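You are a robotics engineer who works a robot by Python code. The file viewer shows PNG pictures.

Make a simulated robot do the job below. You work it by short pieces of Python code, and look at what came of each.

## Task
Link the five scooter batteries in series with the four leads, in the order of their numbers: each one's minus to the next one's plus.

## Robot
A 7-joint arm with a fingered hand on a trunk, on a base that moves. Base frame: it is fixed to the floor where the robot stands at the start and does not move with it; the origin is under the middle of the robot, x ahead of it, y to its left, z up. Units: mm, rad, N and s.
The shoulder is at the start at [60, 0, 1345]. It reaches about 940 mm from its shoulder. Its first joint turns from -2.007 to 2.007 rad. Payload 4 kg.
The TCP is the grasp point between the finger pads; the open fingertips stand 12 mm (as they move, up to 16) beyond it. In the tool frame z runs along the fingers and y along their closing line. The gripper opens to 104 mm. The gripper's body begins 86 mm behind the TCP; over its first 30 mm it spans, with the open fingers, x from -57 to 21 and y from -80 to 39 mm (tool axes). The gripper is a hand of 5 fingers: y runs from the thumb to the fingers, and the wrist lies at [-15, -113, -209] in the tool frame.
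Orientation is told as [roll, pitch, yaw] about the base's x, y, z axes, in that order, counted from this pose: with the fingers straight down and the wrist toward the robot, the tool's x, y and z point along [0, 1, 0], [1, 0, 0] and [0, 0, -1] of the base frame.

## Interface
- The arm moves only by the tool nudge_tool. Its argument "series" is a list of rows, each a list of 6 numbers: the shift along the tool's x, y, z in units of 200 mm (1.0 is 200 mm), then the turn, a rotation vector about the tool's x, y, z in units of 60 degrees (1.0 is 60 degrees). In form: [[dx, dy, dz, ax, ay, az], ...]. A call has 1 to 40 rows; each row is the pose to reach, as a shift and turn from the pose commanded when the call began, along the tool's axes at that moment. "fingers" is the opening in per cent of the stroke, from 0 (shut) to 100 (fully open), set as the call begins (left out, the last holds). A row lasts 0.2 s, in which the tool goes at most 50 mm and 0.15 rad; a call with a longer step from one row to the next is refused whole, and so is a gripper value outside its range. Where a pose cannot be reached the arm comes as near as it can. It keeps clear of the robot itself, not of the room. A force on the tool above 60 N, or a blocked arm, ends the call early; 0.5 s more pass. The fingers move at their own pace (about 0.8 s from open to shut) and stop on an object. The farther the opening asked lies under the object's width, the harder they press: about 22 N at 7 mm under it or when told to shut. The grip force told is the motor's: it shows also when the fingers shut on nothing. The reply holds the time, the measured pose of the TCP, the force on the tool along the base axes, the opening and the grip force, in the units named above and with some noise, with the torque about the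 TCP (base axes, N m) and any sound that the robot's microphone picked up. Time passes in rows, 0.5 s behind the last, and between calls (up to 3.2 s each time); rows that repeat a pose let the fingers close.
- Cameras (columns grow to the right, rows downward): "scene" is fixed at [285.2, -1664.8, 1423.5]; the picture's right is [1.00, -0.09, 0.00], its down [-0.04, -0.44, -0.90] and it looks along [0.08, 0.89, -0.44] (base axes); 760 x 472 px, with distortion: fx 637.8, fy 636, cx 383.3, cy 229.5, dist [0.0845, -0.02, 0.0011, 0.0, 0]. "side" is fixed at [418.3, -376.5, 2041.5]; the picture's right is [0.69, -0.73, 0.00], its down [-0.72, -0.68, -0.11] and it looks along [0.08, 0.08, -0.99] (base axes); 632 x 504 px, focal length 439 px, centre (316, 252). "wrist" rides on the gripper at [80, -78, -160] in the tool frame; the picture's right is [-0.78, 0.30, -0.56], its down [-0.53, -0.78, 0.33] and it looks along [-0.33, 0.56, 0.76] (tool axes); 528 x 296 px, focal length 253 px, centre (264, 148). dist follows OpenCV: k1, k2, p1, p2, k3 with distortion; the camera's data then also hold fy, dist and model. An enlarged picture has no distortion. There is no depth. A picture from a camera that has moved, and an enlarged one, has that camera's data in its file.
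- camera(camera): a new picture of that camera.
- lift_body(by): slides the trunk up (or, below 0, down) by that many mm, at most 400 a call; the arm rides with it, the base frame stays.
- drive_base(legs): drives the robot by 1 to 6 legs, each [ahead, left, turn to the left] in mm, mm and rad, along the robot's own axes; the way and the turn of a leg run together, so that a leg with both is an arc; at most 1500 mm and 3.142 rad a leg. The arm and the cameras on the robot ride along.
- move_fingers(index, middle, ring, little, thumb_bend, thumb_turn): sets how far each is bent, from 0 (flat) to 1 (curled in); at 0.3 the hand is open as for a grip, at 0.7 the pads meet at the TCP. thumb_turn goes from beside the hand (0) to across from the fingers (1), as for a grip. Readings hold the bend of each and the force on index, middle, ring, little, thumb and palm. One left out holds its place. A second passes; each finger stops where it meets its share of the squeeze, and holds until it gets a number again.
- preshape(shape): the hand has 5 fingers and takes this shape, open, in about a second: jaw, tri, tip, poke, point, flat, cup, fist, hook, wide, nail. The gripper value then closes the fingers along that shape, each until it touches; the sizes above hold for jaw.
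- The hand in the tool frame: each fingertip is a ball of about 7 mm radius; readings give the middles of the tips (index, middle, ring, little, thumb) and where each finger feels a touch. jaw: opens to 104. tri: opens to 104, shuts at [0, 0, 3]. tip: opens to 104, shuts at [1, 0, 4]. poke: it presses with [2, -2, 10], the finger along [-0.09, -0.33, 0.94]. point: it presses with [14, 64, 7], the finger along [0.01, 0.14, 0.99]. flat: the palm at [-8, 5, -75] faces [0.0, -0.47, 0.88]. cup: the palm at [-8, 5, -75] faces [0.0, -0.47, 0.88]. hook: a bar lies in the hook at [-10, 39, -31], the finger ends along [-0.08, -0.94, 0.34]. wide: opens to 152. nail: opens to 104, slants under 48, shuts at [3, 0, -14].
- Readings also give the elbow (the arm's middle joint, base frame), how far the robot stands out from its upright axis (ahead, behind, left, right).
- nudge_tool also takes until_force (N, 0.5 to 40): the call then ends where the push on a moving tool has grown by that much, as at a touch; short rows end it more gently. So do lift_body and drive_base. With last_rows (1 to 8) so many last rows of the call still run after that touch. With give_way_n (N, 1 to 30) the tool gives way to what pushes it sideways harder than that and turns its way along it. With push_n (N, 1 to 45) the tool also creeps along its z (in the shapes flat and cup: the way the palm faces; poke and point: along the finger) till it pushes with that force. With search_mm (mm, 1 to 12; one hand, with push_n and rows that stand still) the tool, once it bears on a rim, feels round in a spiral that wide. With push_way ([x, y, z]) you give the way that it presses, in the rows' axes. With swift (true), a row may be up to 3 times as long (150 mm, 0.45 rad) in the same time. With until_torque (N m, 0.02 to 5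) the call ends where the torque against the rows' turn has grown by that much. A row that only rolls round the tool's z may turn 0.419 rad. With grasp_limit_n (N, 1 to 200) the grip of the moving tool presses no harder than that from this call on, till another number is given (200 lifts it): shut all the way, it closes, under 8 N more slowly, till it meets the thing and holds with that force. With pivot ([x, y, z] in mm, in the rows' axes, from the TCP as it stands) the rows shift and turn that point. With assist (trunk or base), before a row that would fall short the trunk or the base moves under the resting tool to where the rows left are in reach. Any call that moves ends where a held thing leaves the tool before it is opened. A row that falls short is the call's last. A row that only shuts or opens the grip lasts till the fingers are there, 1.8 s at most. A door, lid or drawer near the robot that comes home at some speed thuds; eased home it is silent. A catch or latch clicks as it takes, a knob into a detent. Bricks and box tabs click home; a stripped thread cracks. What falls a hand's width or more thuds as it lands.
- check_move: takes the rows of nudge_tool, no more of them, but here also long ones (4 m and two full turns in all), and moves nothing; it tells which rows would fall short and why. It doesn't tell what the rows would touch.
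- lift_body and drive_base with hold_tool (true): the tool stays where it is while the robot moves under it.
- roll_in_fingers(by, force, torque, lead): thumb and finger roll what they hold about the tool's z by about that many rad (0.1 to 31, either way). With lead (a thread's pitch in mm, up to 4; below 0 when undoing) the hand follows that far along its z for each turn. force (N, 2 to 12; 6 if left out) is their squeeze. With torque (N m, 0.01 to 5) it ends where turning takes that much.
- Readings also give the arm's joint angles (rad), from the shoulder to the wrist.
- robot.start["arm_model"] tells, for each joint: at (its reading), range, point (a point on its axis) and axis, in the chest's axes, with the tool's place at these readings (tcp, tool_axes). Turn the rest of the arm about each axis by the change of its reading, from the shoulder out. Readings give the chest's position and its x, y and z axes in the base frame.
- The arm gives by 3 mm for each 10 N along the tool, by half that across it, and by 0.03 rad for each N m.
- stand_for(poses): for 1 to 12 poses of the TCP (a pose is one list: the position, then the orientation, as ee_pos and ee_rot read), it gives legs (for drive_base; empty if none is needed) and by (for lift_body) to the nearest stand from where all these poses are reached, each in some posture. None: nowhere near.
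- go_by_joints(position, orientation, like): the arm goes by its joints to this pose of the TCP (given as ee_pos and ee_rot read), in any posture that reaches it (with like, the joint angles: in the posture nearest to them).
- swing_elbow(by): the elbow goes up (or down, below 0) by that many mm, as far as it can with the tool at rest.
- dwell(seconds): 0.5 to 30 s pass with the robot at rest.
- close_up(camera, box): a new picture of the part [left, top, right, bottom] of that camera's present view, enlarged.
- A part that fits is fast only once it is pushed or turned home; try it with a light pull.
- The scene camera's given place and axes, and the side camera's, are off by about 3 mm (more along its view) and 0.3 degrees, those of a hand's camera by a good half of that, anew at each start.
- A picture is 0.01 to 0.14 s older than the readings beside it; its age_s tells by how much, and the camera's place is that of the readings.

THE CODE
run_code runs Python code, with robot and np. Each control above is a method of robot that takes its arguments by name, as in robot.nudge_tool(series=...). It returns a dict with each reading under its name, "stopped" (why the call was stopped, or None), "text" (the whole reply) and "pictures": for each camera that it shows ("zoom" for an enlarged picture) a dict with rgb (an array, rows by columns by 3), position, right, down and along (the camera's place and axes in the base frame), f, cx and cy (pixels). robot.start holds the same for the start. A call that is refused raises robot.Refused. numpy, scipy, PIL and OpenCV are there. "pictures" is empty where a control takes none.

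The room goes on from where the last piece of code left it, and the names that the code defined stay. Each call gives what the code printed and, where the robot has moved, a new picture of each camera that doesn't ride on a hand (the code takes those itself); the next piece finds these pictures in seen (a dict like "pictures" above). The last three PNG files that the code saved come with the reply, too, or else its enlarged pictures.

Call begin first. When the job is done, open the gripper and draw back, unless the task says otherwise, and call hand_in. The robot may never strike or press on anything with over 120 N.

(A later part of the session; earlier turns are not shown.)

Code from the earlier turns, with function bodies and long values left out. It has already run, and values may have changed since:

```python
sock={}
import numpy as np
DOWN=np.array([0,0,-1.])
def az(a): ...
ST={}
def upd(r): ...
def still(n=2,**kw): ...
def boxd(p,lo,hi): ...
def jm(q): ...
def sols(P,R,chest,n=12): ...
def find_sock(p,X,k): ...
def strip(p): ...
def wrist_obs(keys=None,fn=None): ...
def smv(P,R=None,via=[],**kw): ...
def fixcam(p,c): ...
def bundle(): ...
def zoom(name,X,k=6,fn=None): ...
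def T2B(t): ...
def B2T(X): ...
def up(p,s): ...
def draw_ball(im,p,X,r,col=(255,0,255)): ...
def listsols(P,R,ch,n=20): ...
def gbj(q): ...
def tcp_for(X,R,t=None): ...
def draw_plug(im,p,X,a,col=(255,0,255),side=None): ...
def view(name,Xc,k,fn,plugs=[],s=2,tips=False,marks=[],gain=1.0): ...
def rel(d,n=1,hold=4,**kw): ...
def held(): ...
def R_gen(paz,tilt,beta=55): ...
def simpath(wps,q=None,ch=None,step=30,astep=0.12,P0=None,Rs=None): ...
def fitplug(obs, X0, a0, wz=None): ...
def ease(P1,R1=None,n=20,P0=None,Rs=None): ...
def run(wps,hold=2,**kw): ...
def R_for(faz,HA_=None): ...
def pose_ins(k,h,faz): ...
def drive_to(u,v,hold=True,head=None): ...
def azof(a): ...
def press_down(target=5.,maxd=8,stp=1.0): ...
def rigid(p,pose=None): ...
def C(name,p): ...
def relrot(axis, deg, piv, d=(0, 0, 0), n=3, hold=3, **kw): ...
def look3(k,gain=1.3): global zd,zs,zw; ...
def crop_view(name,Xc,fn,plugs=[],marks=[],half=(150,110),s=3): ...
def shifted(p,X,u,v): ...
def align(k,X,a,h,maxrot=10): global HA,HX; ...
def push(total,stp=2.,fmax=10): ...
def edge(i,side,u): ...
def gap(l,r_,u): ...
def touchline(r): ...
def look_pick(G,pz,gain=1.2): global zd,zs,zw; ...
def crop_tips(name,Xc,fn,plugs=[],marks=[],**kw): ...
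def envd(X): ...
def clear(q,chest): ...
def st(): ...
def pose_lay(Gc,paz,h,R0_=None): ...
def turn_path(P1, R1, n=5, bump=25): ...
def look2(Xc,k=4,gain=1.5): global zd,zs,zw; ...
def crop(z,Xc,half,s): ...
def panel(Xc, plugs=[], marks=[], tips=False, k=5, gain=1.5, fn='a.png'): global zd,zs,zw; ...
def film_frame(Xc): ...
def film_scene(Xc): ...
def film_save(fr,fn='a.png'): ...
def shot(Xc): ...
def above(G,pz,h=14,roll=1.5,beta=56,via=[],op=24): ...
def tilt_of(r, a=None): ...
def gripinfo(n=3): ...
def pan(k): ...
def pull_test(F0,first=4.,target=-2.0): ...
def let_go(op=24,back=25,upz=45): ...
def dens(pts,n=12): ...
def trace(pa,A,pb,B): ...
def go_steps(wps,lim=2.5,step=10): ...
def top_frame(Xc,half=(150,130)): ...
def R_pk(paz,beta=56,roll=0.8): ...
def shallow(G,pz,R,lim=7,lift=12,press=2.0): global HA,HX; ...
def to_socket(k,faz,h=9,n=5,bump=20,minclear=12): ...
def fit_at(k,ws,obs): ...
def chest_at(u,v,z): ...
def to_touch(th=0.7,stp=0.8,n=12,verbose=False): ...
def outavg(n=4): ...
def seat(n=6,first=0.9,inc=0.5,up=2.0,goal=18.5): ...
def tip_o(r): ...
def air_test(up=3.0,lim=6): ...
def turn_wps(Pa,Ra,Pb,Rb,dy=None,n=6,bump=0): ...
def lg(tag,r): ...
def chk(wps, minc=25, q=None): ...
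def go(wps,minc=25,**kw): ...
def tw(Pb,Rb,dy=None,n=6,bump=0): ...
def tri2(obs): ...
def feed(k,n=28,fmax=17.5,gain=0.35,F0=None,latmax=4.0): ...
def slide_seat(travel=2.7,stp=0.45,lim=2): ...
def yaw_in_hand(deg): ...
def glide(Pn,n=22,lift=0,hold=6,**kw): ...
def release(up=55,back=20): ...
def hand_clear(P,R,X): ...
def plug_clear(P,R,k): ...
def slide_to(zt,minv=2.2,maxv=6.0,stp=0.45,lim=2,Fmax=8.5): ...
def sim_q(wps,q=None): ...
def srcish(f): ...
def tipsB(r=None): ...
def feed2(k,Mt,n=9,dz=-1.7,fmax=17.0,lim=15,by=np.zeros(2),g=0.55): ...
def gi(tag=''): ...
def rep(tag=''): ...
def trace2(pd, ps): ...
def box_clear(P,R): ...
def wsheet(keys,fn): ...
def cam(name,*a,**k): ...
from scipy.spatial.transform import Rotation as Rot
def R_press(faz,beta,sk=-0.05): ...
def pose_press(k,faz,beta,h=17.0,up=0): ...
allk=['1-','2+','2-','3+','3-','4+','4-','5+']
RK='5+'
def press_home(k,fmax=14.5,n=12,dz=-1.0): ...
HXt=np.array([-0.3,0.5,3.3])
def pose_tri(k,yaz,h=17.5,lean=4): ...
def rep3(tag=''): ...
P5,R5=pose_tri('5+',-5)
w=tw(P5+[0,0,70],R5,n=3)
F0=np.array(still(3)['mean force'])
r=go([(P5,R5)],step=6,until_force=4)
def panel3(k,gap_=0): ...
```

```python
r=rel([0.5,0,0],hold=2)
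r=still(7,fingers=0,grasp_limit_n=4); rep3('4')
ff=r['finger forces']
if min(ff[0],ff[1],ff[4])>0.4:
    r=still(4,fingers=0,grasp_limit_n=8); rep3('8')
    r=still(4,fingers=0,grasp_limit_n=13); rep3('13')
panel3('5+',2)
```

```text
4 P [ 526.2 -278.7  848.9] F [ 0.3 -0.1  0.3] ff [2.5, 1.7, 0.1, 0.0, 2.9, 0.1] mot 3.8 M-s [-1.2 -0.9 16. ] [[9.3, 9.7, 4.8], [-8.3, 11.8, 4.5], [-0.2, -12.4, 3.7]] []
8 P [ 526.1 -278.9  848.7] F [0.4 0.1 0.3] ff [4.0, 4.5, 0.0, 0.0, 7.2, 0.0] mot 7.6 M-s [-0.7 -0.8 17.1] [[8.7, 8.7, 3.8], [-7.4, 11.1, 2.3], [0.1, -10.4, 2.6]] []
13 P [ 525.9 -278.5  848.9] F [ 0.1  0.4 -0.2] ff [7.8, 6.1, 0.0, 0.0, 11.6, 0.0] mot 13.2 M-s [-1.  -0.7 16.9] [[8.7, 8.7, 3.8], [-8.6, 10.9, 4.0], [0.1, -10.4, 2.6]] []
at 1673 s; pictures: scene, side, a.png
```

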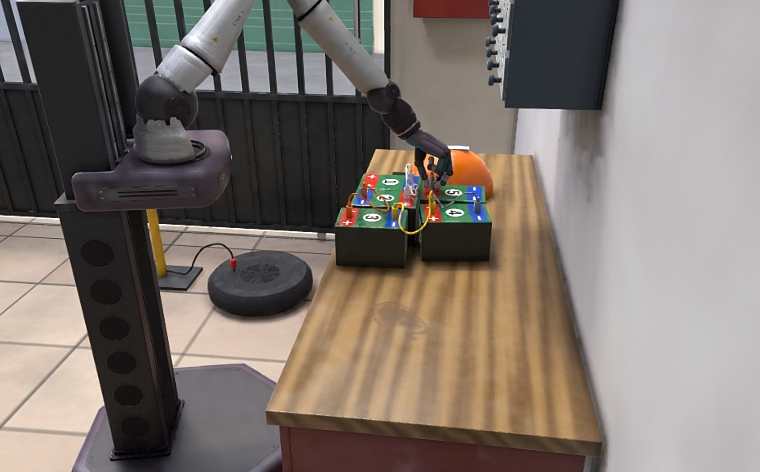

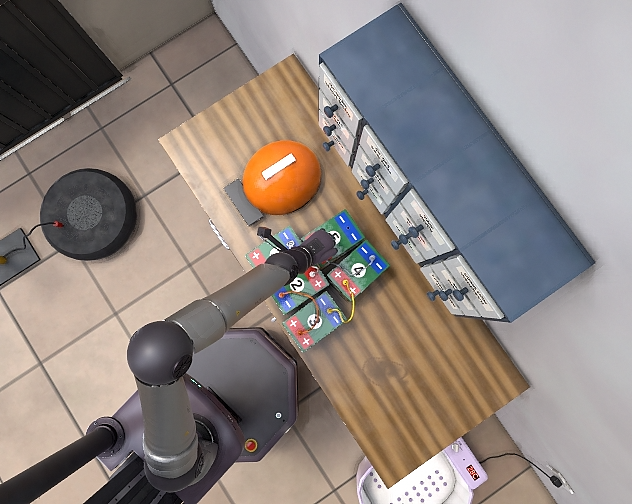

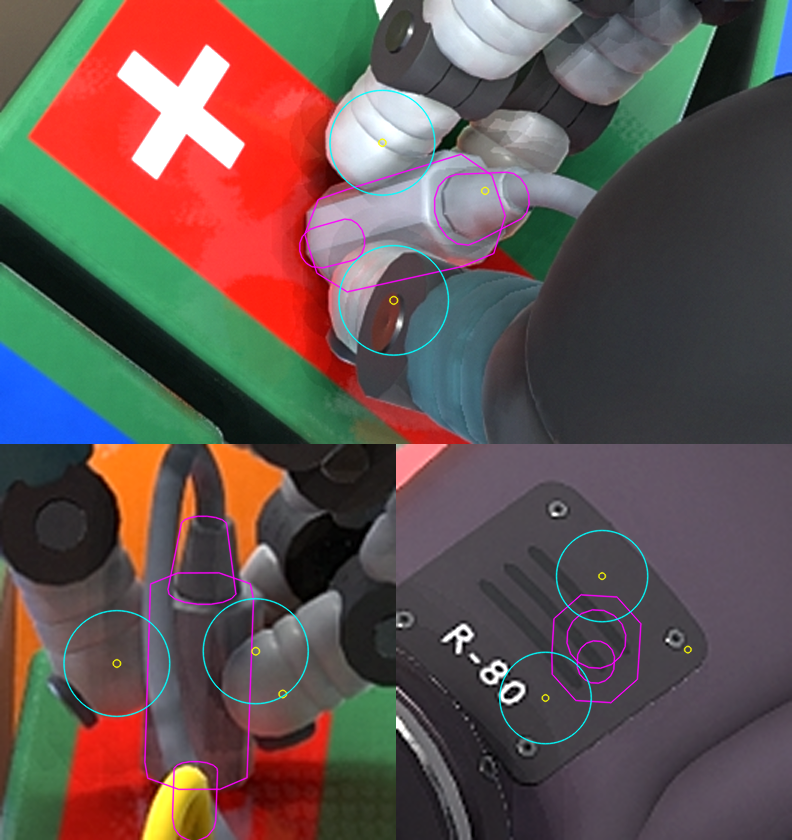

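```python
def press3(fmax=14.5,n=13,dz=-0.9):
    snapped=False
    for i in range(n):
        r=rel([0,0,dz],hold=2); rep3(i)
        F=np.array(r['mean force'])-F0; ff=r['finger forces']
        if 'heard' in r['text']: snapped=True
        if min(ff[0]+ff[1],ff[4])<3: print('grip lost'); break
        if F[2]>fmax or np.hypot(F[0],F[1])>6 or r['stopped']: break
    return snapped
print(press3())
panel3('5+',0)
```

```text
0 P [ 526.  -278.6  848.7] F [0.3 0.5 0.1] ff [7.8, 6.4, 0.0, 0.1, 11.7, 0.1] mot 13.0 M-s [-0.9 -0.8 16.7] [[8.7, 8.7, 3.8], [-8.6, 10.9, 4.0], [0.1, -10.4, 2.6]] []
1 P [ 526.  -278.5  848.4] F [0.3 0.5 0.9] ff [7.9, 7.0, 0.1, 0.0, 12.3, 0.0] mot 12.8 M-s [-0.9 -0.7 16.4] [[8.7, 8.7, 3.8], [-8.6, 10.9, 4.0], [0.1, -10.4, 2.6]] []
2 P [ 526.  -278.5  848.3] F [ 0.6 -0.   1.9] ff [7.8, 7.2, 0.1, 0.0, 12.2, 0.0] mot 12.7 M-s [-0.9 -0.7 16.3] [[8.7, 8.7, 3.8], [-8.6, 10.9, 4.0], [0.1, -10.4, 2.6]] []
3 P [ 524.7 -277.6  848.1] F [ 0.4 -0.6  4.6] ff [7.9, 7.5, 0.0, 0.0, 12.9, 0.1] mot 13.1 M-s [-2.3  0.1 16.3] [[8.7, 8.7, 3.8], [-8.9, 10.2, 3.2], [0.1, -10.4, 2.6]] []
4 P [ 524.8 -277.5  847.9] F [0.  0.  6.7] ff [7.9, 7.7, 0.0, 0.0, 13.6, 0.0] mot 13.2 M-s [-2.2  0.2 16.1] [[8.7, 8.7, 3.8], [-8.9, 10.2, 3.2], [0.1, -10.4, 2.6]] []
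5 P [ 524.9 -277.4  847.8] F [-0.7 -0.3  6.5] ff [7.8, 7.5, 0.1, 0.1, 13.7, 0.1] mot 12.8 M-s [-2.1  0.3 16. ] [[8.7, 8.7, 3.8], [-8.9, 10.2, 3.2], [0.1, -10.4, 2.6]] []
6 P [ 525.8 -278.4  847. ] F [-0.9 -0.   9.1] ff [7.8, 7.9, 0.0, 0.1, 14.4, 0.0] mot 12.8 M-s [-1.2 -0.7 15.2] [[8.7, 8.7, 3.8], [-8.9, 10.2, 3.2], [0.1, -10.4, 2.6]] []
7 P [ 526.  -277.8  846.5] F [-1.   0.2 10.4] ff [7.7, 7.8, 0.1, 0.0, 14.8, 0.1] mot 13.3 M-s [-1.3 -0.6 14.3] [[8.7, 8.7, 3.8], [-8.9, 10.2, 3.2], [-0.9, -10.9, 3.6]] []
8 P [ 526.  -278.   845.7] F [-1.7  0.7  9.9] ff [7.9, 7.8, 0.1, 0.0, 14.7, 0.0] mot 13.5 M-s [-1.3 -0.8 13.4] [[8.7, 8.7, 3.8], [-8.9, 10.2, 3.2], [-0.9, -10.9, 3.6]] []
9 P [ 526.  -277.8  845.2] F [-1.7  0.3 10.4] ff [7.2, 8.4, 0.1, 0.0, 14.4, 0.0] mot 13.3 M-s [-1.4 -0.8 13. ] [[7.7, 8.5, 3.8], [-8.9, 10.2, 3.2], [-0.9, -10.9, 3.6]] []
10 P [ 525.5 -277.9  846.3] F [-1.9 -0.4 12.4] ff [6.7, 8.7, 0.0, 0.0, 14.9, 0.1] mot 13.2 M-s [-1.9 -0.9 14.1] [[7.7, 8.5, 3.8], [-8.9, 10.2, 3.2], [-0.9, -10.9, 3.6]] []
11 P [ 525.2 -278.4  846.1] F [-2.6 -0.2 13. ] ff [5.7, 8.2, 0.0, 0.0, 15.4, 0.0] mot 12.8 M-s [-2.4 -0.7 13.7] [[10.4, 7.6, 4.4], [-8.9, 10.2, 3.2], [-0.9, -10.9, 3.6]] []
12 P [ 525.  -278.2  845.8] F [-2.8 -1.2 15.2] ff [5.9, 8.9, 0.0, 0.0, 15.8, 0.0] mot 12.9 M-s [-2.6 -0.5 13.4] [[10.4, 7.6, 4.4], [-8.9, 10.2, 3.2], [-0.9, -10.9, 3.6]] []
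False
at 1683 s; pictures: scene, side, a.png
```

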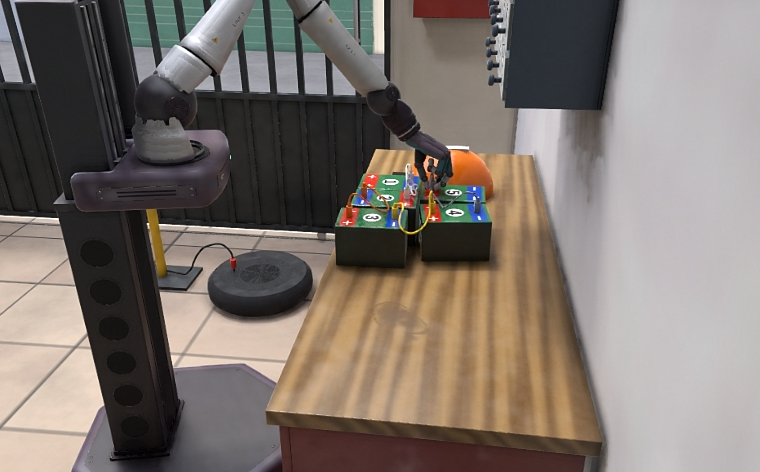

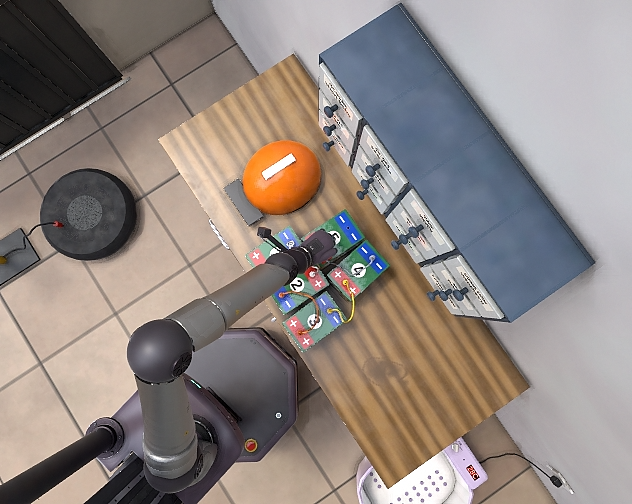

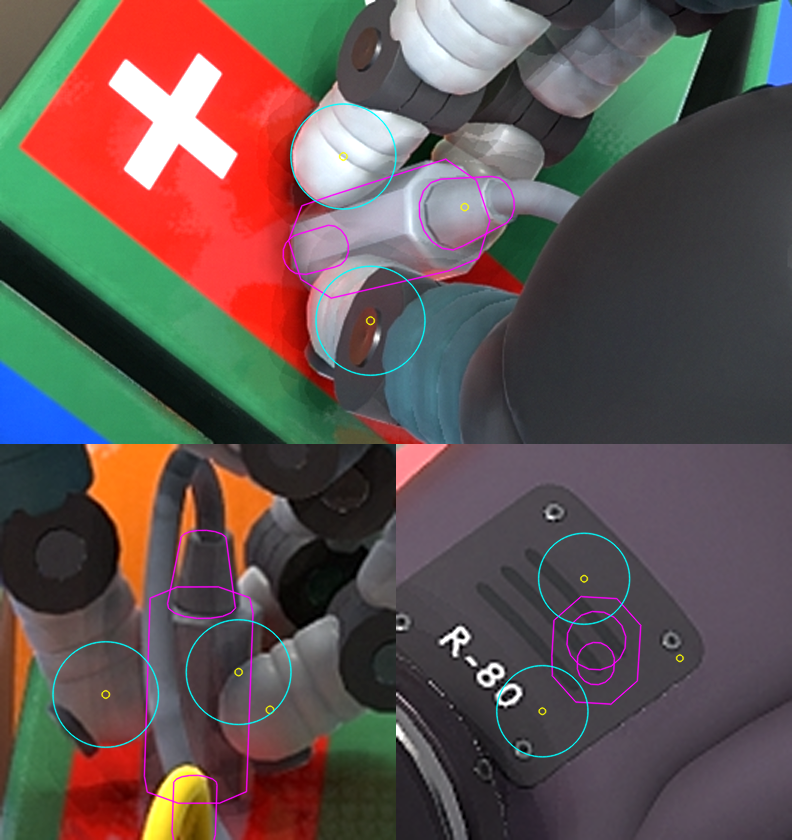

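```python
def unload_open(op=28):
    for i in range(6):
        F=np.array(ST['r']['mean force'])-F0
        if F[2]<4.0: break
        d=np.clip(F[:2]*0.2,-0.6,0.6)
        r=rel([d[0],d[1],float(np.clip((F[2]-2.5)*0.35,0.5,2.5))],hold=2); rep3('un')
    r=still(5,fingers=op); rep3('open')
unload_open()
panel3('5+',0)
r=go([(ST['P']+[0,0,75],ST['R'])],step=7); rep3('up')
```

```text
un P [ 525.4 -278.4  845.1] F [-2.7 -0.2 11.9] ff [6.3, 8.3, 0.0, 0.0, 15.0, 0.0] mot 13.2 M-s [-2.2 -0.7 12.7] [[10.4, 7.6, 4.4], [-8.9, 10.2, 3.2], [-0.9, -10.9, 3.6]] []
un P [ 524.6 -276.9  845.3] F [-0.   0.3  8. ] ff [7.6, 7.4, 0.1, 0.0, 13.2, 0.1] mot 13.1 M-s [-3.7  1.3 12.9] [[10.4, 7.6, 4.4], [-8.9, 9.8, 4.1], [0.0, -12.2, 3.1]] []
un P [ 524.5 -276.9  845.6] F [ 0.4 -0.5  4. ] ff [7.3, 7.3, 0.0, 0.0, 12.4, 0.1] mot 13.4 M-s [-2.7  1.2 13.4] [[10.4, 7.6, 4.4], [-8.9, 9.8, 4.1], [0.1, -10.0, 2.7]] []
un P [ 524.5 -276.8  845.7] F [ 0.8 -0.5  2.6] ff [7.6, 7.5, 0.0, 0.1, 12.3, 0.0] mot 13.5 M-s [-2.6  1.3 13.4] [[10.4, 7.6, 4.4], [-8.9, 10.2, 4.3], [0.1, -10.0, 2.7]] []
open P [ 524.3 -276.8  844.9] F [ 0.2 -0.4  0.7] ff [0.0, 0.0, 0.0, 0.0, 0.0, 0.0] mot 0.0 M-s [-2.   0.6 12.3] [[8.3, 22.2, 3.9], [-9.0, 21.9, 4.5], [0.0, -21.5, 3.5]] []
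chk True 120 [-0.52  0.64 -0.35  1.72 -0.33  0.24  0.67]
go 920.3 Fz 0.06 ff 0.1 0.1 mot 0.0 gap 30.5 None None 
up P [ 525.1 -278.5  920.3] F [-0.6  0.   0.2] ff [0.1, 0.0, 0.1, 0.0, 0.1, 0.0] mot 0.0 M-s [-1.2 -1.1 87.7] [[8.3, 22.2, 3.9], [-9.0, 21.9, 4.5], [0.0, -21.5, 3.5]] []
at 1690 s; pictures: scene, side, a.png
```

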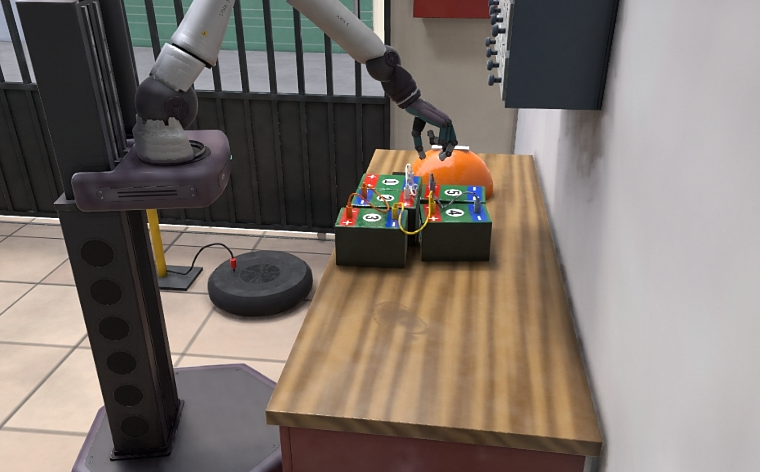

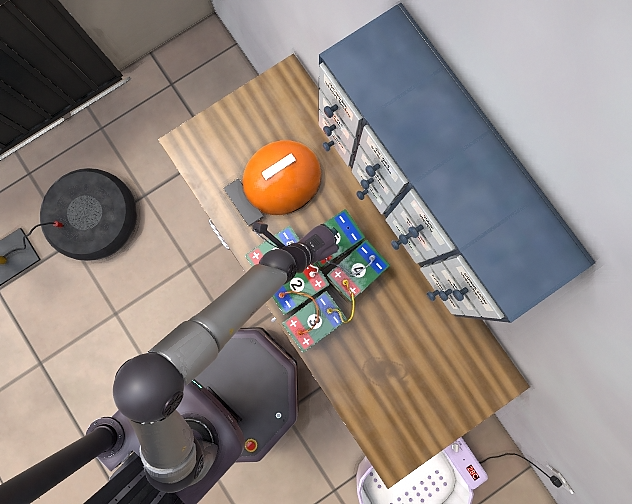

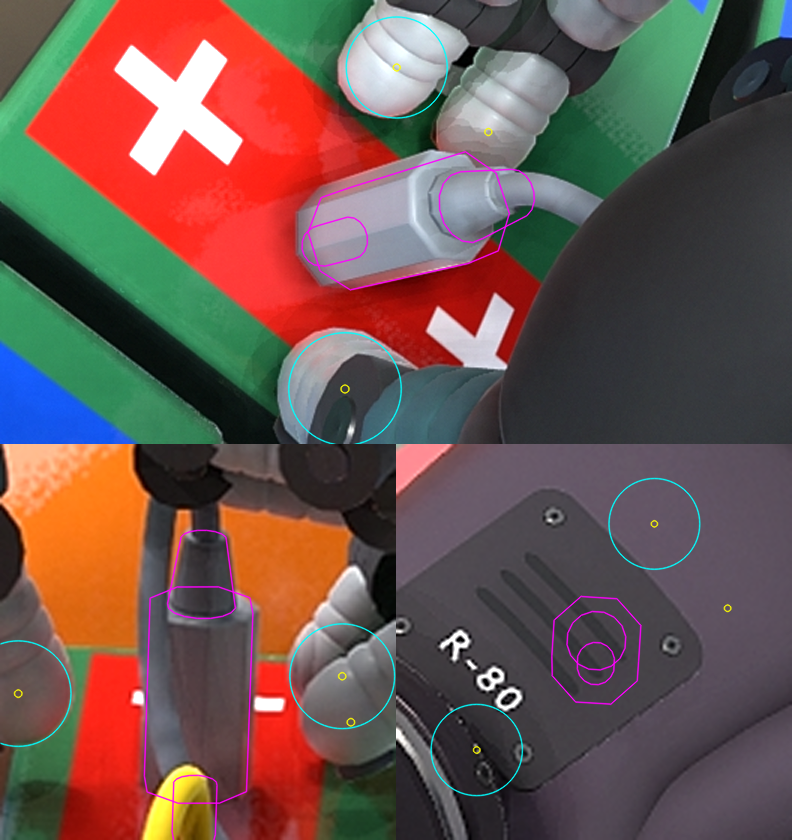

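```python
RK='1-'
P1,R1=pose_tri('1-',-12); print([(j,round(plug_clear(P1,R1,j))) for j in allk if j!='1-'])
r=go(tw(P1+[0,0,72],R1,n=3),fingers=35)
F0=np.array(still(3)['mean force'])
r=go([(P1,R1)],step=6,until_force=3); rep3(); print(ST['P']-P1,r['stopped'])
panel3('1-',0.8)
```

```text
[('2+', 85), ('2-', 105), ('3+', 211), ('3-', 192), ('4+', 160), ('4-', 186), ('5+', 43)]
chk True 150 [-0.89  0.66 -0.59  1.77 -0.31  0.34  0.95]
go 922.1 Fz 0.29 ff 0.0 0.0 mot 0.0 gap 37.0 None None 
chk True 99 [-0.89  0.84 -0.59  1.77 -0.32  0.18  1.06]
go 848.3 Fz 0.06 ff 0.1 0.0 mot 0.1 gap 37.0 None None 
 P [ 482.6 -217.7  848.3] F [ 0.5  0.1 -0.1] ff [0.1, 0.0, 0.0, 0.0, 0.0, 0.0] mot 0.1 M-s [-0.1  0.1 16. ] [[9.4, 25.9, 4.1], [-9.2, 24.8, 4.1], [-0.1, -25.7, 3.1]] []
[ 0.5  -0.32 -1.21] None
at 1695 s; pictures: scene, side, a.png
```

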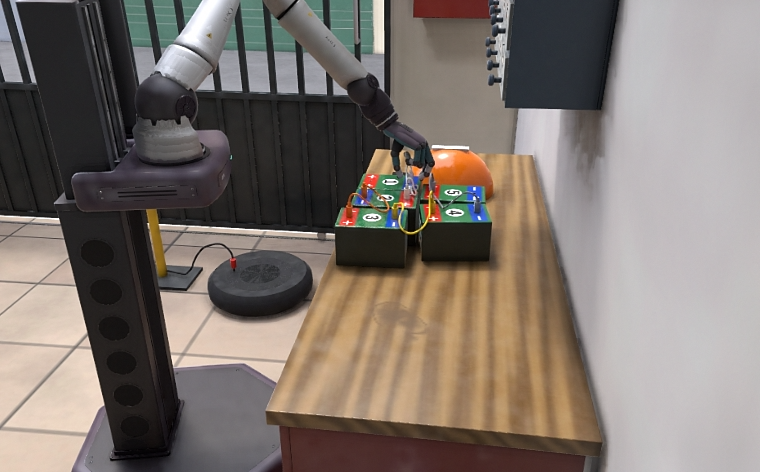

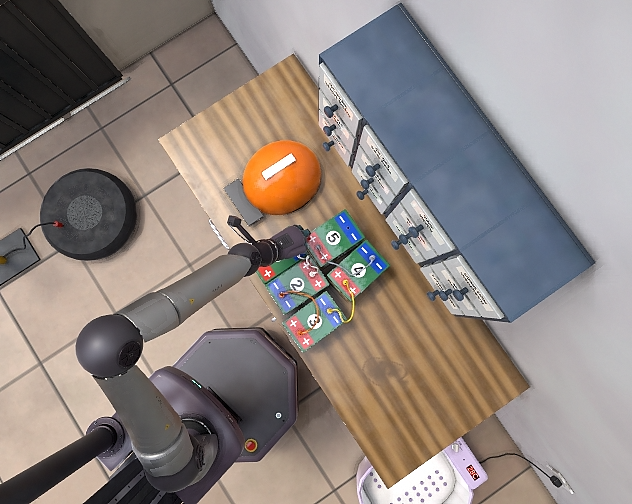

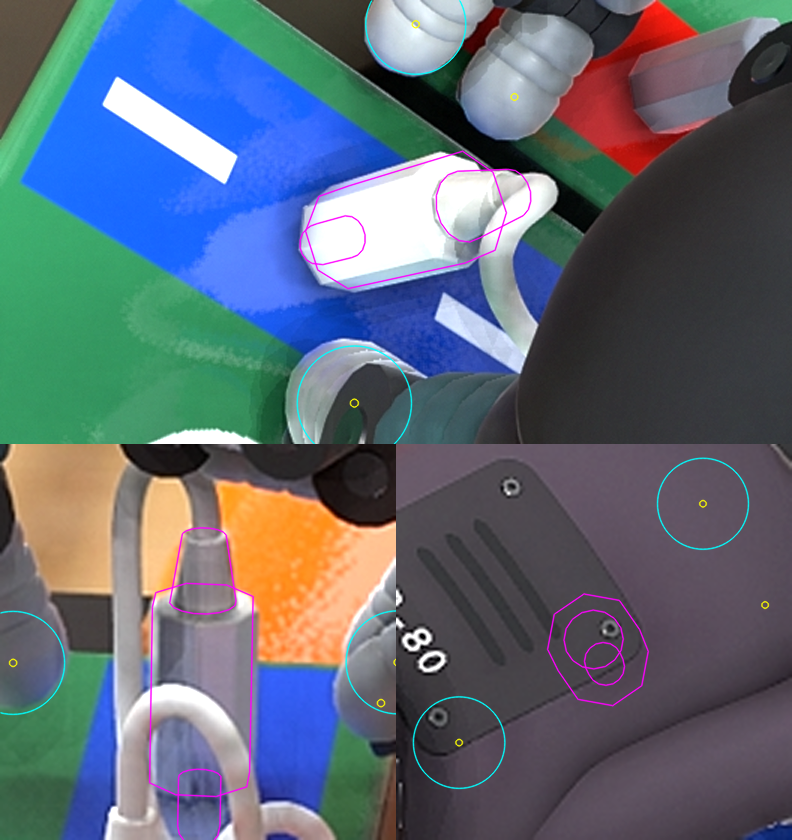

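```python
def grip3():
    r=still(7,fingers=0,grasp_limit_n=4); rep3('4')
    ff=r['finger forces']
    if min(ff[0],ff[1],ff[4])<0.4: return False
    r=still(4,fingers=0,grasp_limit_n=8); rep3('8')
    r=still(4,fingers=0,grasp_limit_n=13); rep3('13')
    ff=r['finger forces']
    return min(ff[0],ff[1],ff[4])>2
if grip3():
    print(press3(fmax=14.0))
    unload_open(35)
panel3('1-',0)
```

```text
4 P [ 482.5 -217.7  848.1] F [ 0.3  0.  -0. ] ff [1.8, 1.9, 0.0, 0.0, 2.8, 0.1] mot 3.0 M-s [-1.8  0.2 16.2] [[7.6, 9.3, 3.6], [-8.3, 10.5, 3.6], [-0.1, -13.4, 2.7]] []
8 P [ 482.5 -217.9  848.1] F [-0.2  0.  -0.3] ff [2.1, 3.7, 0.1, 0.1, 5.1, 0.0] mot 5.5 M-s [-2.   1.  15.6] [[10.3, 8.8, 3.3], [-8.1, 9.6, 4.0], [0.4, -13.5, 3.7]] []
13 P [ 482.5 -217.8  848. ] F [-0.3  0.1 -0.3] ff [3.1, 4.4, 0.0, 0.0, 8.2, 0.0] mot 9.4 M-s [-1.9  0.5 15.9] [[9.1, 8.8, 3.1], [-9.5, 10.5, 2.9], [0.4, -13.5, 3.7]] []
0 P [ 481.5 -217.9  849. ] F [-0.3  0.3  0.8] ff [3.2, 4.8, 0.0, 0.0, 8.2, 0.1] mot 9.5 M-s [-2.9  0.4 16.9] [[9.1, 8.8, 3.1], [-9.5, 10.5, 2.9], [0.4, -13.5, 3.7]] []
1 P [ 481.4 -217.8  848.6] F [-0.1  0.4  3.4] ff [5.5, 7.4, 0.0, 0.0, 12.2, 0.0] mot 14.1 M-s [-3.   0.3 17. ] [[8.9, 6.7, 3.0], [-9.5, 10.5, 2.9], [0.1, -12.4, 2.7]] []
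2 P [ 482.8 -216.3  847.7] F [-1.4  0.4  4.5] ff [4.8, 6.3, 0.0, 0.0, 13.0, 0.1] mot 12.6 M-s [-1.8  1.6 16. ] [[8.9, 6.7, 3.0], [-10.3, 9.8, 3.5], [0.1, -12.4, 2.7]] []
3 P [ 482.8 -216.2  847.6] F [-1.3  0.3  6.4] ff [4.9, 6.8, 0.0, 0.0, 13.0, 0.0] mot 12.9 M-s [-1.8  1.7 15.9] [[8.9, 6.7, 3.0], [-10.3, 9.8, 3.5], [0.1, -12.4, 2.7]] []
4 P [ 482.8 -216.   847.3] F [-1.  -0.1  7.6] ff [4.9, 7.1, 0.0, 0.0, 13.3, 0.1] mot 13.6 M-s [-1.8  1.9 15.6] [[8.9, 6.7, 3.0], [-10.3, 9.8, 3.5], [0.1, -12.4, 2.7]] []
5 P [ 482.8 -216.   847.3] F [-1.2  0.1  8.3] ff [5.1, 7.3, 0.0, 0.0, 13.3, 0.0] mot 12.7 M-s [-1.8  1.9 15.6] [[8.9, 6.7, 3.0], [-10.3, 9.8, 3.5], [0.1, -12.4, 2.7]] []
6 P [ 482.1 -216.8  846.7] F [-1.2 -0.1  9.2] ff [5.1, 7.6, 0.0, 0.0, 13.5, 0.1] mot 12.6 M-s [-2.5  1.1 15. ] [[8.9, 6.7, 3.0], [-10.3, 9.8, 3.5], [0.1, -12.4, 2.7]] []
7 P [ 482.  -217.1  846.5] F [-1.9  0.1 10.2] ff [5.2, 7.4, 0.0, 0.1, 14.0, 0.1] mot 13.1 M-s [-2.6  0.8 14.8] [[8.9, 6.7, 3.0], [-10.3, 9.8, 3.5], [0.1, -12.4, 2.7]] []
8 P [ 481.9 -216.9  846.2] F [-2.2 -0.2 12.1] ff [5.1, 8.2, 0.0, 0.1, 14.8, 0.0] mot 12.7 M-s [-2.7  0.7 14.2] [[8.9, 6.7, 3.0], [-10.3, 9.8, 3.5], [-0.5, -12.3, 3.3]] []
9 P [ 482.7 -218.   845.4] F [-3.2  0.8 12.5] ff [5.1, 8.1, 0.0, 0.0, 15.4, 0.1] mot 13.2 M-s [-2.1 -0.6 14.3] [[8.5, 5.9, 2.7], [-9.9, 8.9, 3.4], [-1.2, -11.8, 1.8]] []
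10 P [ 482.6 -218.   845.2] F [-2.8  1.  13.9] ff [5.7, 8.6, 0.1, 0.0, 15.6, 0.0] mot 13.2 M-s [-2.2 -0.6 14.1] [[8.5, 5.9, 2.7], [-9.9, 8.9, 3.4], [-1.2, -11.8, 1.8]] []
11 P [ 482.9 -216.9  845.2] F [-2.2  0.3 15.9] ff [6.0, 9.0, 0.0, 0.1, 15.6, 0.0] mot 13.4 M-s [-1.9  0.5 14.1] [[8.5, 5.9, 2.7], [-9.9, 8.9, 3.4], [-1.2, -11.8, 1.8]] []
False
un P [ 482.8 -216.9  845.5] F [-2.   1.3 11.4] ff [6.1, 8.8, 0.1, 0.1, 14.8, 0.0] mot 12.7 M-s [-2.   0.5 14.4] [[8.5, 5.9, 2.7], [-9.9, 8.9, 3.4], [-1.2, -11.8, 1.8]] []
un P [ 483.5 -217.3  845.4] F [-1.   0.2  7.3] ff [5.8, 8.8, 0.0, 0.0, 13.5, 0.0] mot 13.6 M-s [-1.1  0.2 14.4] [[8.5, 5.9, 2.7], [-9.3, 9.9, 3.0], [-1.2, -11.8, 1.8]] []
un P [ 483.2 -217.3  845.8] F [ 1.  -0.5  5. ] ff [6.9, 8.8, 0.0, 0.0, 12.3, 0.1] mot 13.3 M-s [-1.1  0.2 14.8] [[8.7, 6.7, 2.7], [-9.0, 10.1, 3.0], [-1.2, -11.8, 1.8]] []
un P [ 482.7 -217.   845.9] F [ 0.8 -0.3  2.1] ff [6.8, 8.3, 0.0, 0.0, 12.0, 0.0] mot 13.6 M-s [-1.6  0.5 14.9] [[8.7, 6.7, 2.7], [-9.0, 10.1, 3.0], [-1.2, -11.8, 1.8]] []
open P [ 482.8 -217.1  845.8] F [0.2 0.  0.4] ff [0.0, 0.0, 0.0, 0.0, 0.0, 0.1] mot 0.1 M-s [-0.2  0.1 13.4] [[8.1, 25.5, 3.4], [-9.2, 25.8, 4.3], [-0.7, -26.3, 3.6]] []
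at 1714 s; pictures: scene, side, a.png
```

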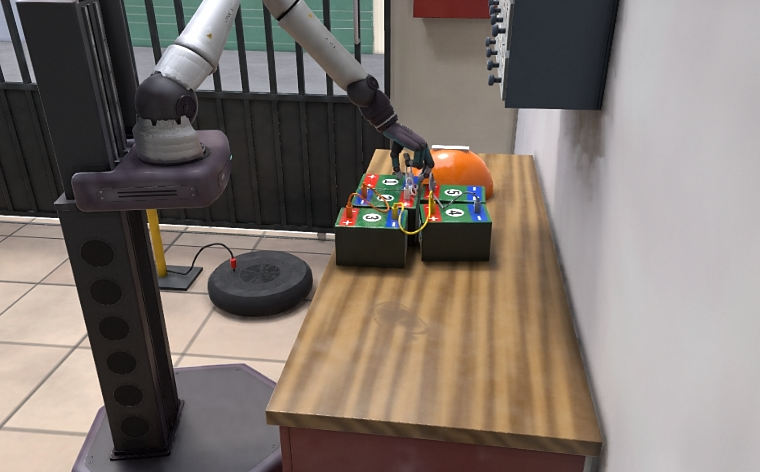

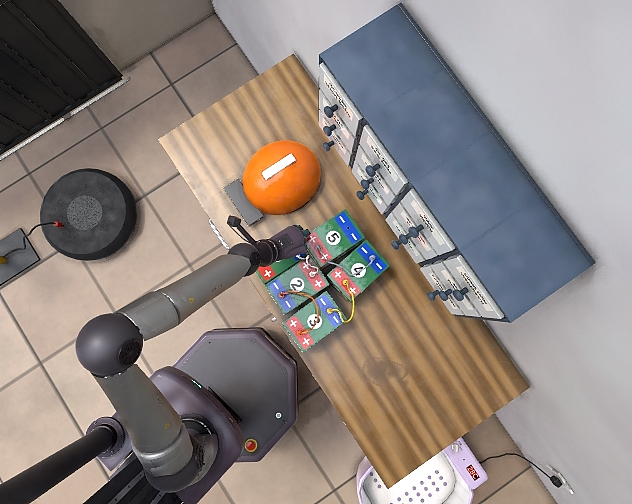

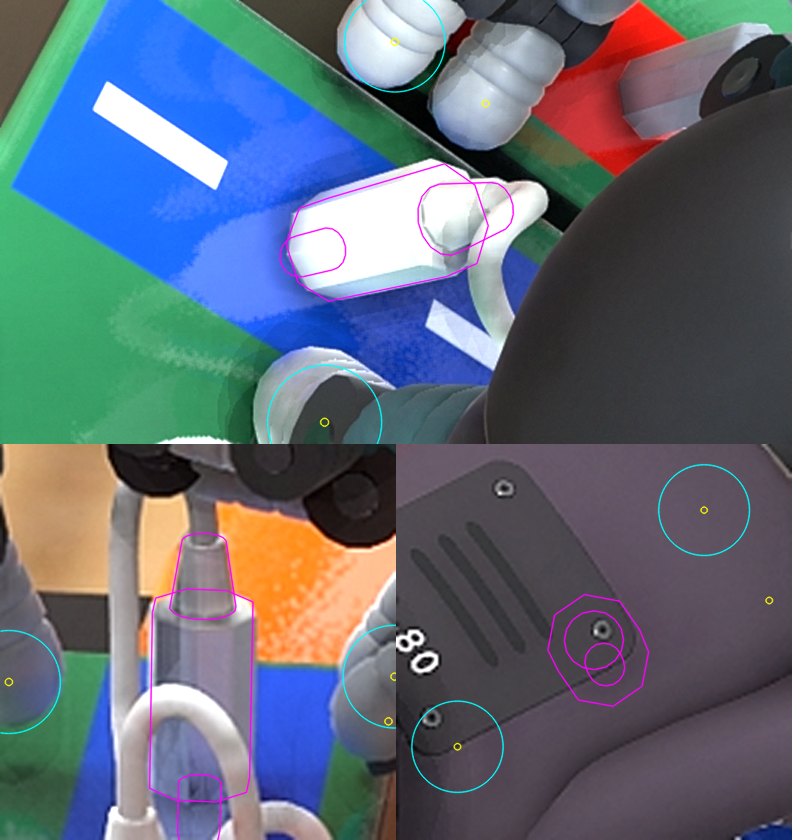

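```python
r=go([(ST['P']+[0,0,75],ST['R'])],step=7)
print(r['text'][:900])
for a in [90,98,105,-80]:
    P,R=pose_tri('2+',a)
    print(a,np.round(P,1),{k:round(plug_clear(P,R,k),1) for k in allk}, sim_q(tw(P+[0,0,72],R)))
view('scene',sock['2+']+[0,0,20],4,'a.png',1.2)
```

```text
chk True 121 [-0.88  0.66 -0.57  1.77 -0.33  0.34  0.97]
go 921.8 Fz 0.48 ff 0.0 0.1 mot 0.1 gap 38.3 None None 
clock: 1716.4
ee_pos: [482.0, -216.8, 921.8]
ee_rot: [-0.074, -0.001, -0.206]
contact_force: [-0.1, -0.6, 0.0]
mean force: [0.25, 0.2, 0.48]
torque: [0.0, -0.03, -0.03]
finger_gap: 38.3
finger_force: 0.1
shape: tri
bend: [0.56, 0.56, 0.95, 0.96, 0.55, 1.0]
finger forces: [0.0, 0.0, 0.1, 0.1, 0.1, 0.0]
fingertips: [[8.1, 25.5, 3.4], [-9.2, 25.8, 4.3], [-24.8, -6.8, -55.2], [-35.9, -8.0, -62.2], [-0.7, -26.3, 3.6]]
joint angles: [-0.894, 0.663, -0.585, 1.763, -0.323, 0.339, 0.965]
elbow: [104.3, -220.7, 1358.7]
joints allow a turn about the tool's z of: [2.618, -3.665]
trunk travel left (down, up): [-664.0, 326.0]
robot x, y, heading: [-90.2, -388.1, 0.002]
stands out: [633.0, 276.0, 276.0, 276.0]
chest position: [-87.1, -387.0, 1083.9]
chest axes: [[1.0, 0.0041, -0.0013], [-0.0041, 1.0, -0.0015], [0.0013, 0.0015, 1.0]]
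90 [ 460.3 -316.9  849.5] {'1-': np.float64(51.5), '2+': np.float64(-3.4), '2-': np.float64(78.0), '3+': np.float64(117.1), '3-': np.float64(54.8), '4+': np.float64(51.7), '4-': np.float64(141.1), '5+': np.float64(53.5)} (True, 80, np.float64(0.1), array([ 0.86,  1.2 ,  1.33,  1.58, -0.61,  0.96, -1.21]))
98 [ 460.3 -317.   849.5] {'1-': np.float64(55.3), '2+': np.float64(-3.4), '2-': np.float64(73.6), '3+': np.float64(123.3), '3-': np.float64(57.1), '4+': np.float64(48.0), '4-': np.float64(136.2), '5+': np.float64(56.7)} (True, 65, np.float64(0.1), array([ 0.83,  1.24,  1.35,  1.52, -0.61,  1.08, -1.33]))
105 [ 460.4 -317.   849.5] {'1-': np.float64(59.2), '2+': np.float64(-3.4), '2-': np.float64(68.7), '3+': np.float64(129.1), '3-': np.float64(60.0), '4+': np.float64(45.1), '4-': np.float64(132.2), '5+': np.float64(58.4)} (True, 52, np.float64(0.1), array([ 0.8 ,  1.27,  1.36,  1.46, -0.61,  1.18, -1.43]))
-80 [ 461.2 -315.8  849.5] {'1-': np.float64(49.2), '2+': np.float64(-3.4), '2-': np.float64(78.3), '3+': np.float64(138.8), '3-': np.float64(68.7), '4+': np.float64(41.2), '4-': np.float64(125.9), '5+': np.float64(51.9)} (True, 94, np.float64(0.39), array([-0.92,  0.89, -0.85,  1.53, -0.01,  1.05,  1.64]))
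Traceback (most recent call last):
  File "code316", line 6, in <module>
    view('scene',sock['2+']+[0,0,20],4,'a.png',1.2)
    ~~~~^^^^^^^^^^^^^^^^^^^^^^^^^^^^^^^^^^^^^^^^^^^
  File "code18", line 17, in view
    for X,a in plugs: draw_plug(im,z,np.array(X,float),a,side=ST['R'][:,1] if abs(a[2])>0.7 else None)
               ^^^^^
TypeError: 'float' object is not iterable
at 1716 s; pictures: scene, side, 3124_zoom.png
```

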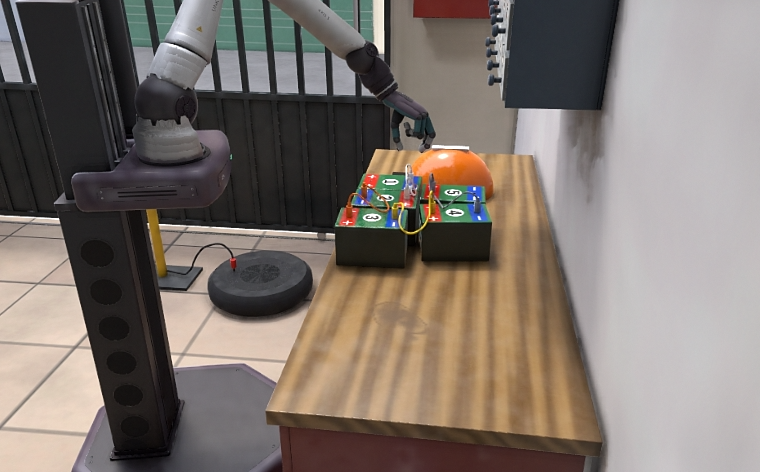

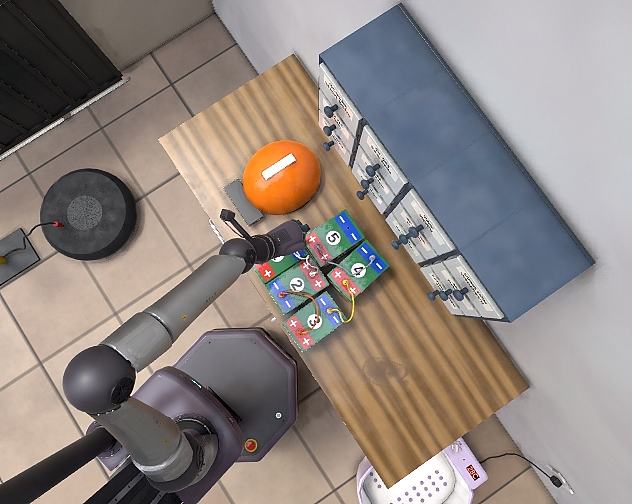

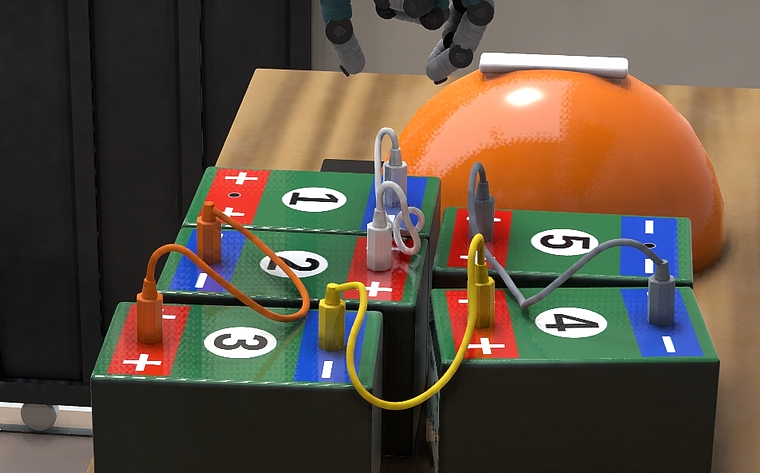

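```python
RK='2+'
P,R=pose_tri('2+',-80)
r=go(tw(P+[0,0,72],R),step=14,fingers=32)
r=still(3); F0=np.array(r['mean force'])
print(r['text'][:700])
panel3('2+',1.4)
```

```text
chk True 94 [-0.92  0.89 -0.85  1.53 -0.01  1.05  1.64]
go 920.2 Fz -0.03 ff 0.0 0.0 mot 0.1 gap 31.2 None None 
clock: 1720.0
ee_pos: [461.3, -314.7, 920.4]
ee_rot: [-0.07, -0.001, -1.4]
contact_force: [0.3, -0.9, 1.0]
mean force: [0.25, 0.03, -0.32]
torque: [0.0, -0.03, -0.01]
finger_gap: 31.2
finger_force: 0.0
shape: tri
bend: [0.56, 0.58, 0.95, 0.96, 0.58, 1.0]
finger forces: [0.0, 0.1, 0.1, 0.0, 0.1, 0.0]
fingertips: [[9.0, 24.1, 5.0], [-9.0, 23.0, 4.8], [-25.2, -6.9, -55.9], [-37.1, -8.6, -62.0], [-0.1, -25.1, 3.4]]
joint angles: [-0.908, 0.887, -0.826, 1.527, -0.035, 1.058, 1.663]
elbow: [138.5, -175.0, 1306.3]
joints allow a turn about the tool's z of: [1.745, -4.887]
trunk travel left (down, up): [-664.0, 326.0]
robot x, y, heading: [-90.2, -388.1, 0.002]
stands out: [586.0, 276.0, 288.0, 276.
at 1720 s; pictures: scene, side, a.png
```

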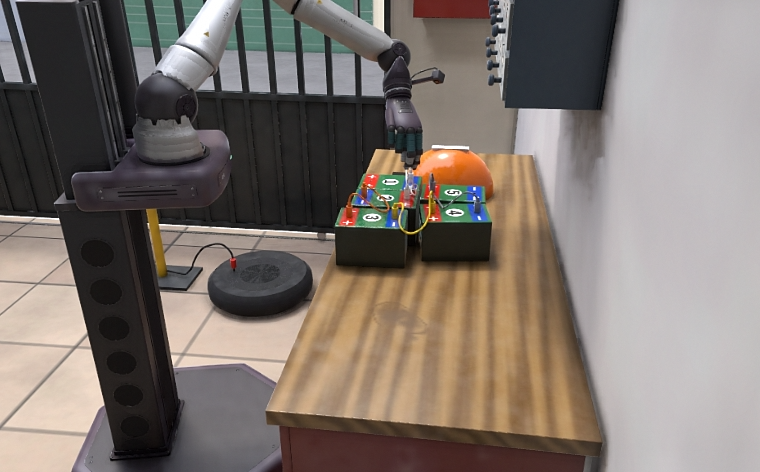

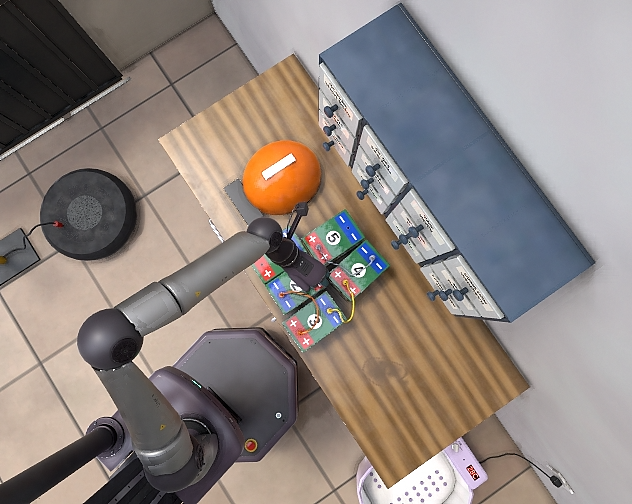

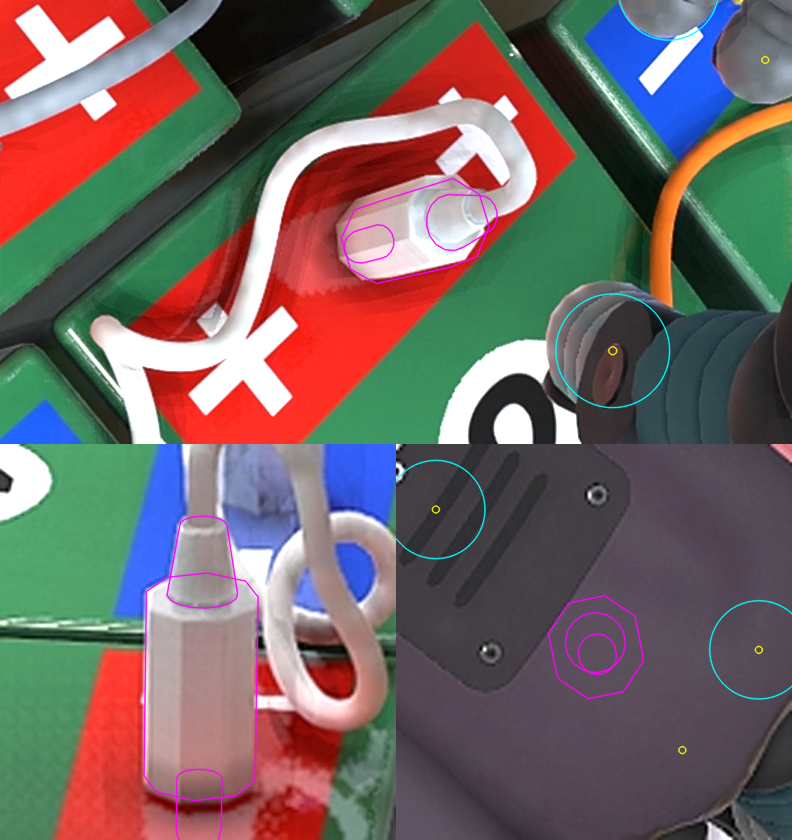

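```python
r=go([(P,R)],step=6,until_force=3)
r=still(3); rep3('down')
panel3('2+',1.4)
```

```text
chk True 99 [-0.87  1.02 -0.77  1.54  0.01  0.93  1.71]
go 850.2 Fz -0.24 ff 0.0 0.1 mot 0.1 gap 31.2 None None 
down P [ 459.7 -315.9  850.2] F [-0.2  0.3  0.5] ff [0.0, 0.0, 0.0, 0.0, 0.0, 0.0] mot 0.1 M-s [-1.6  1.2 17.3] [[9.0, 24.1, 5.0], [-9.0, 23.0, 4.8], [-0.1, -25.1, 3.4]] []
at 1724 s; pictures: scene, side, a.png
```

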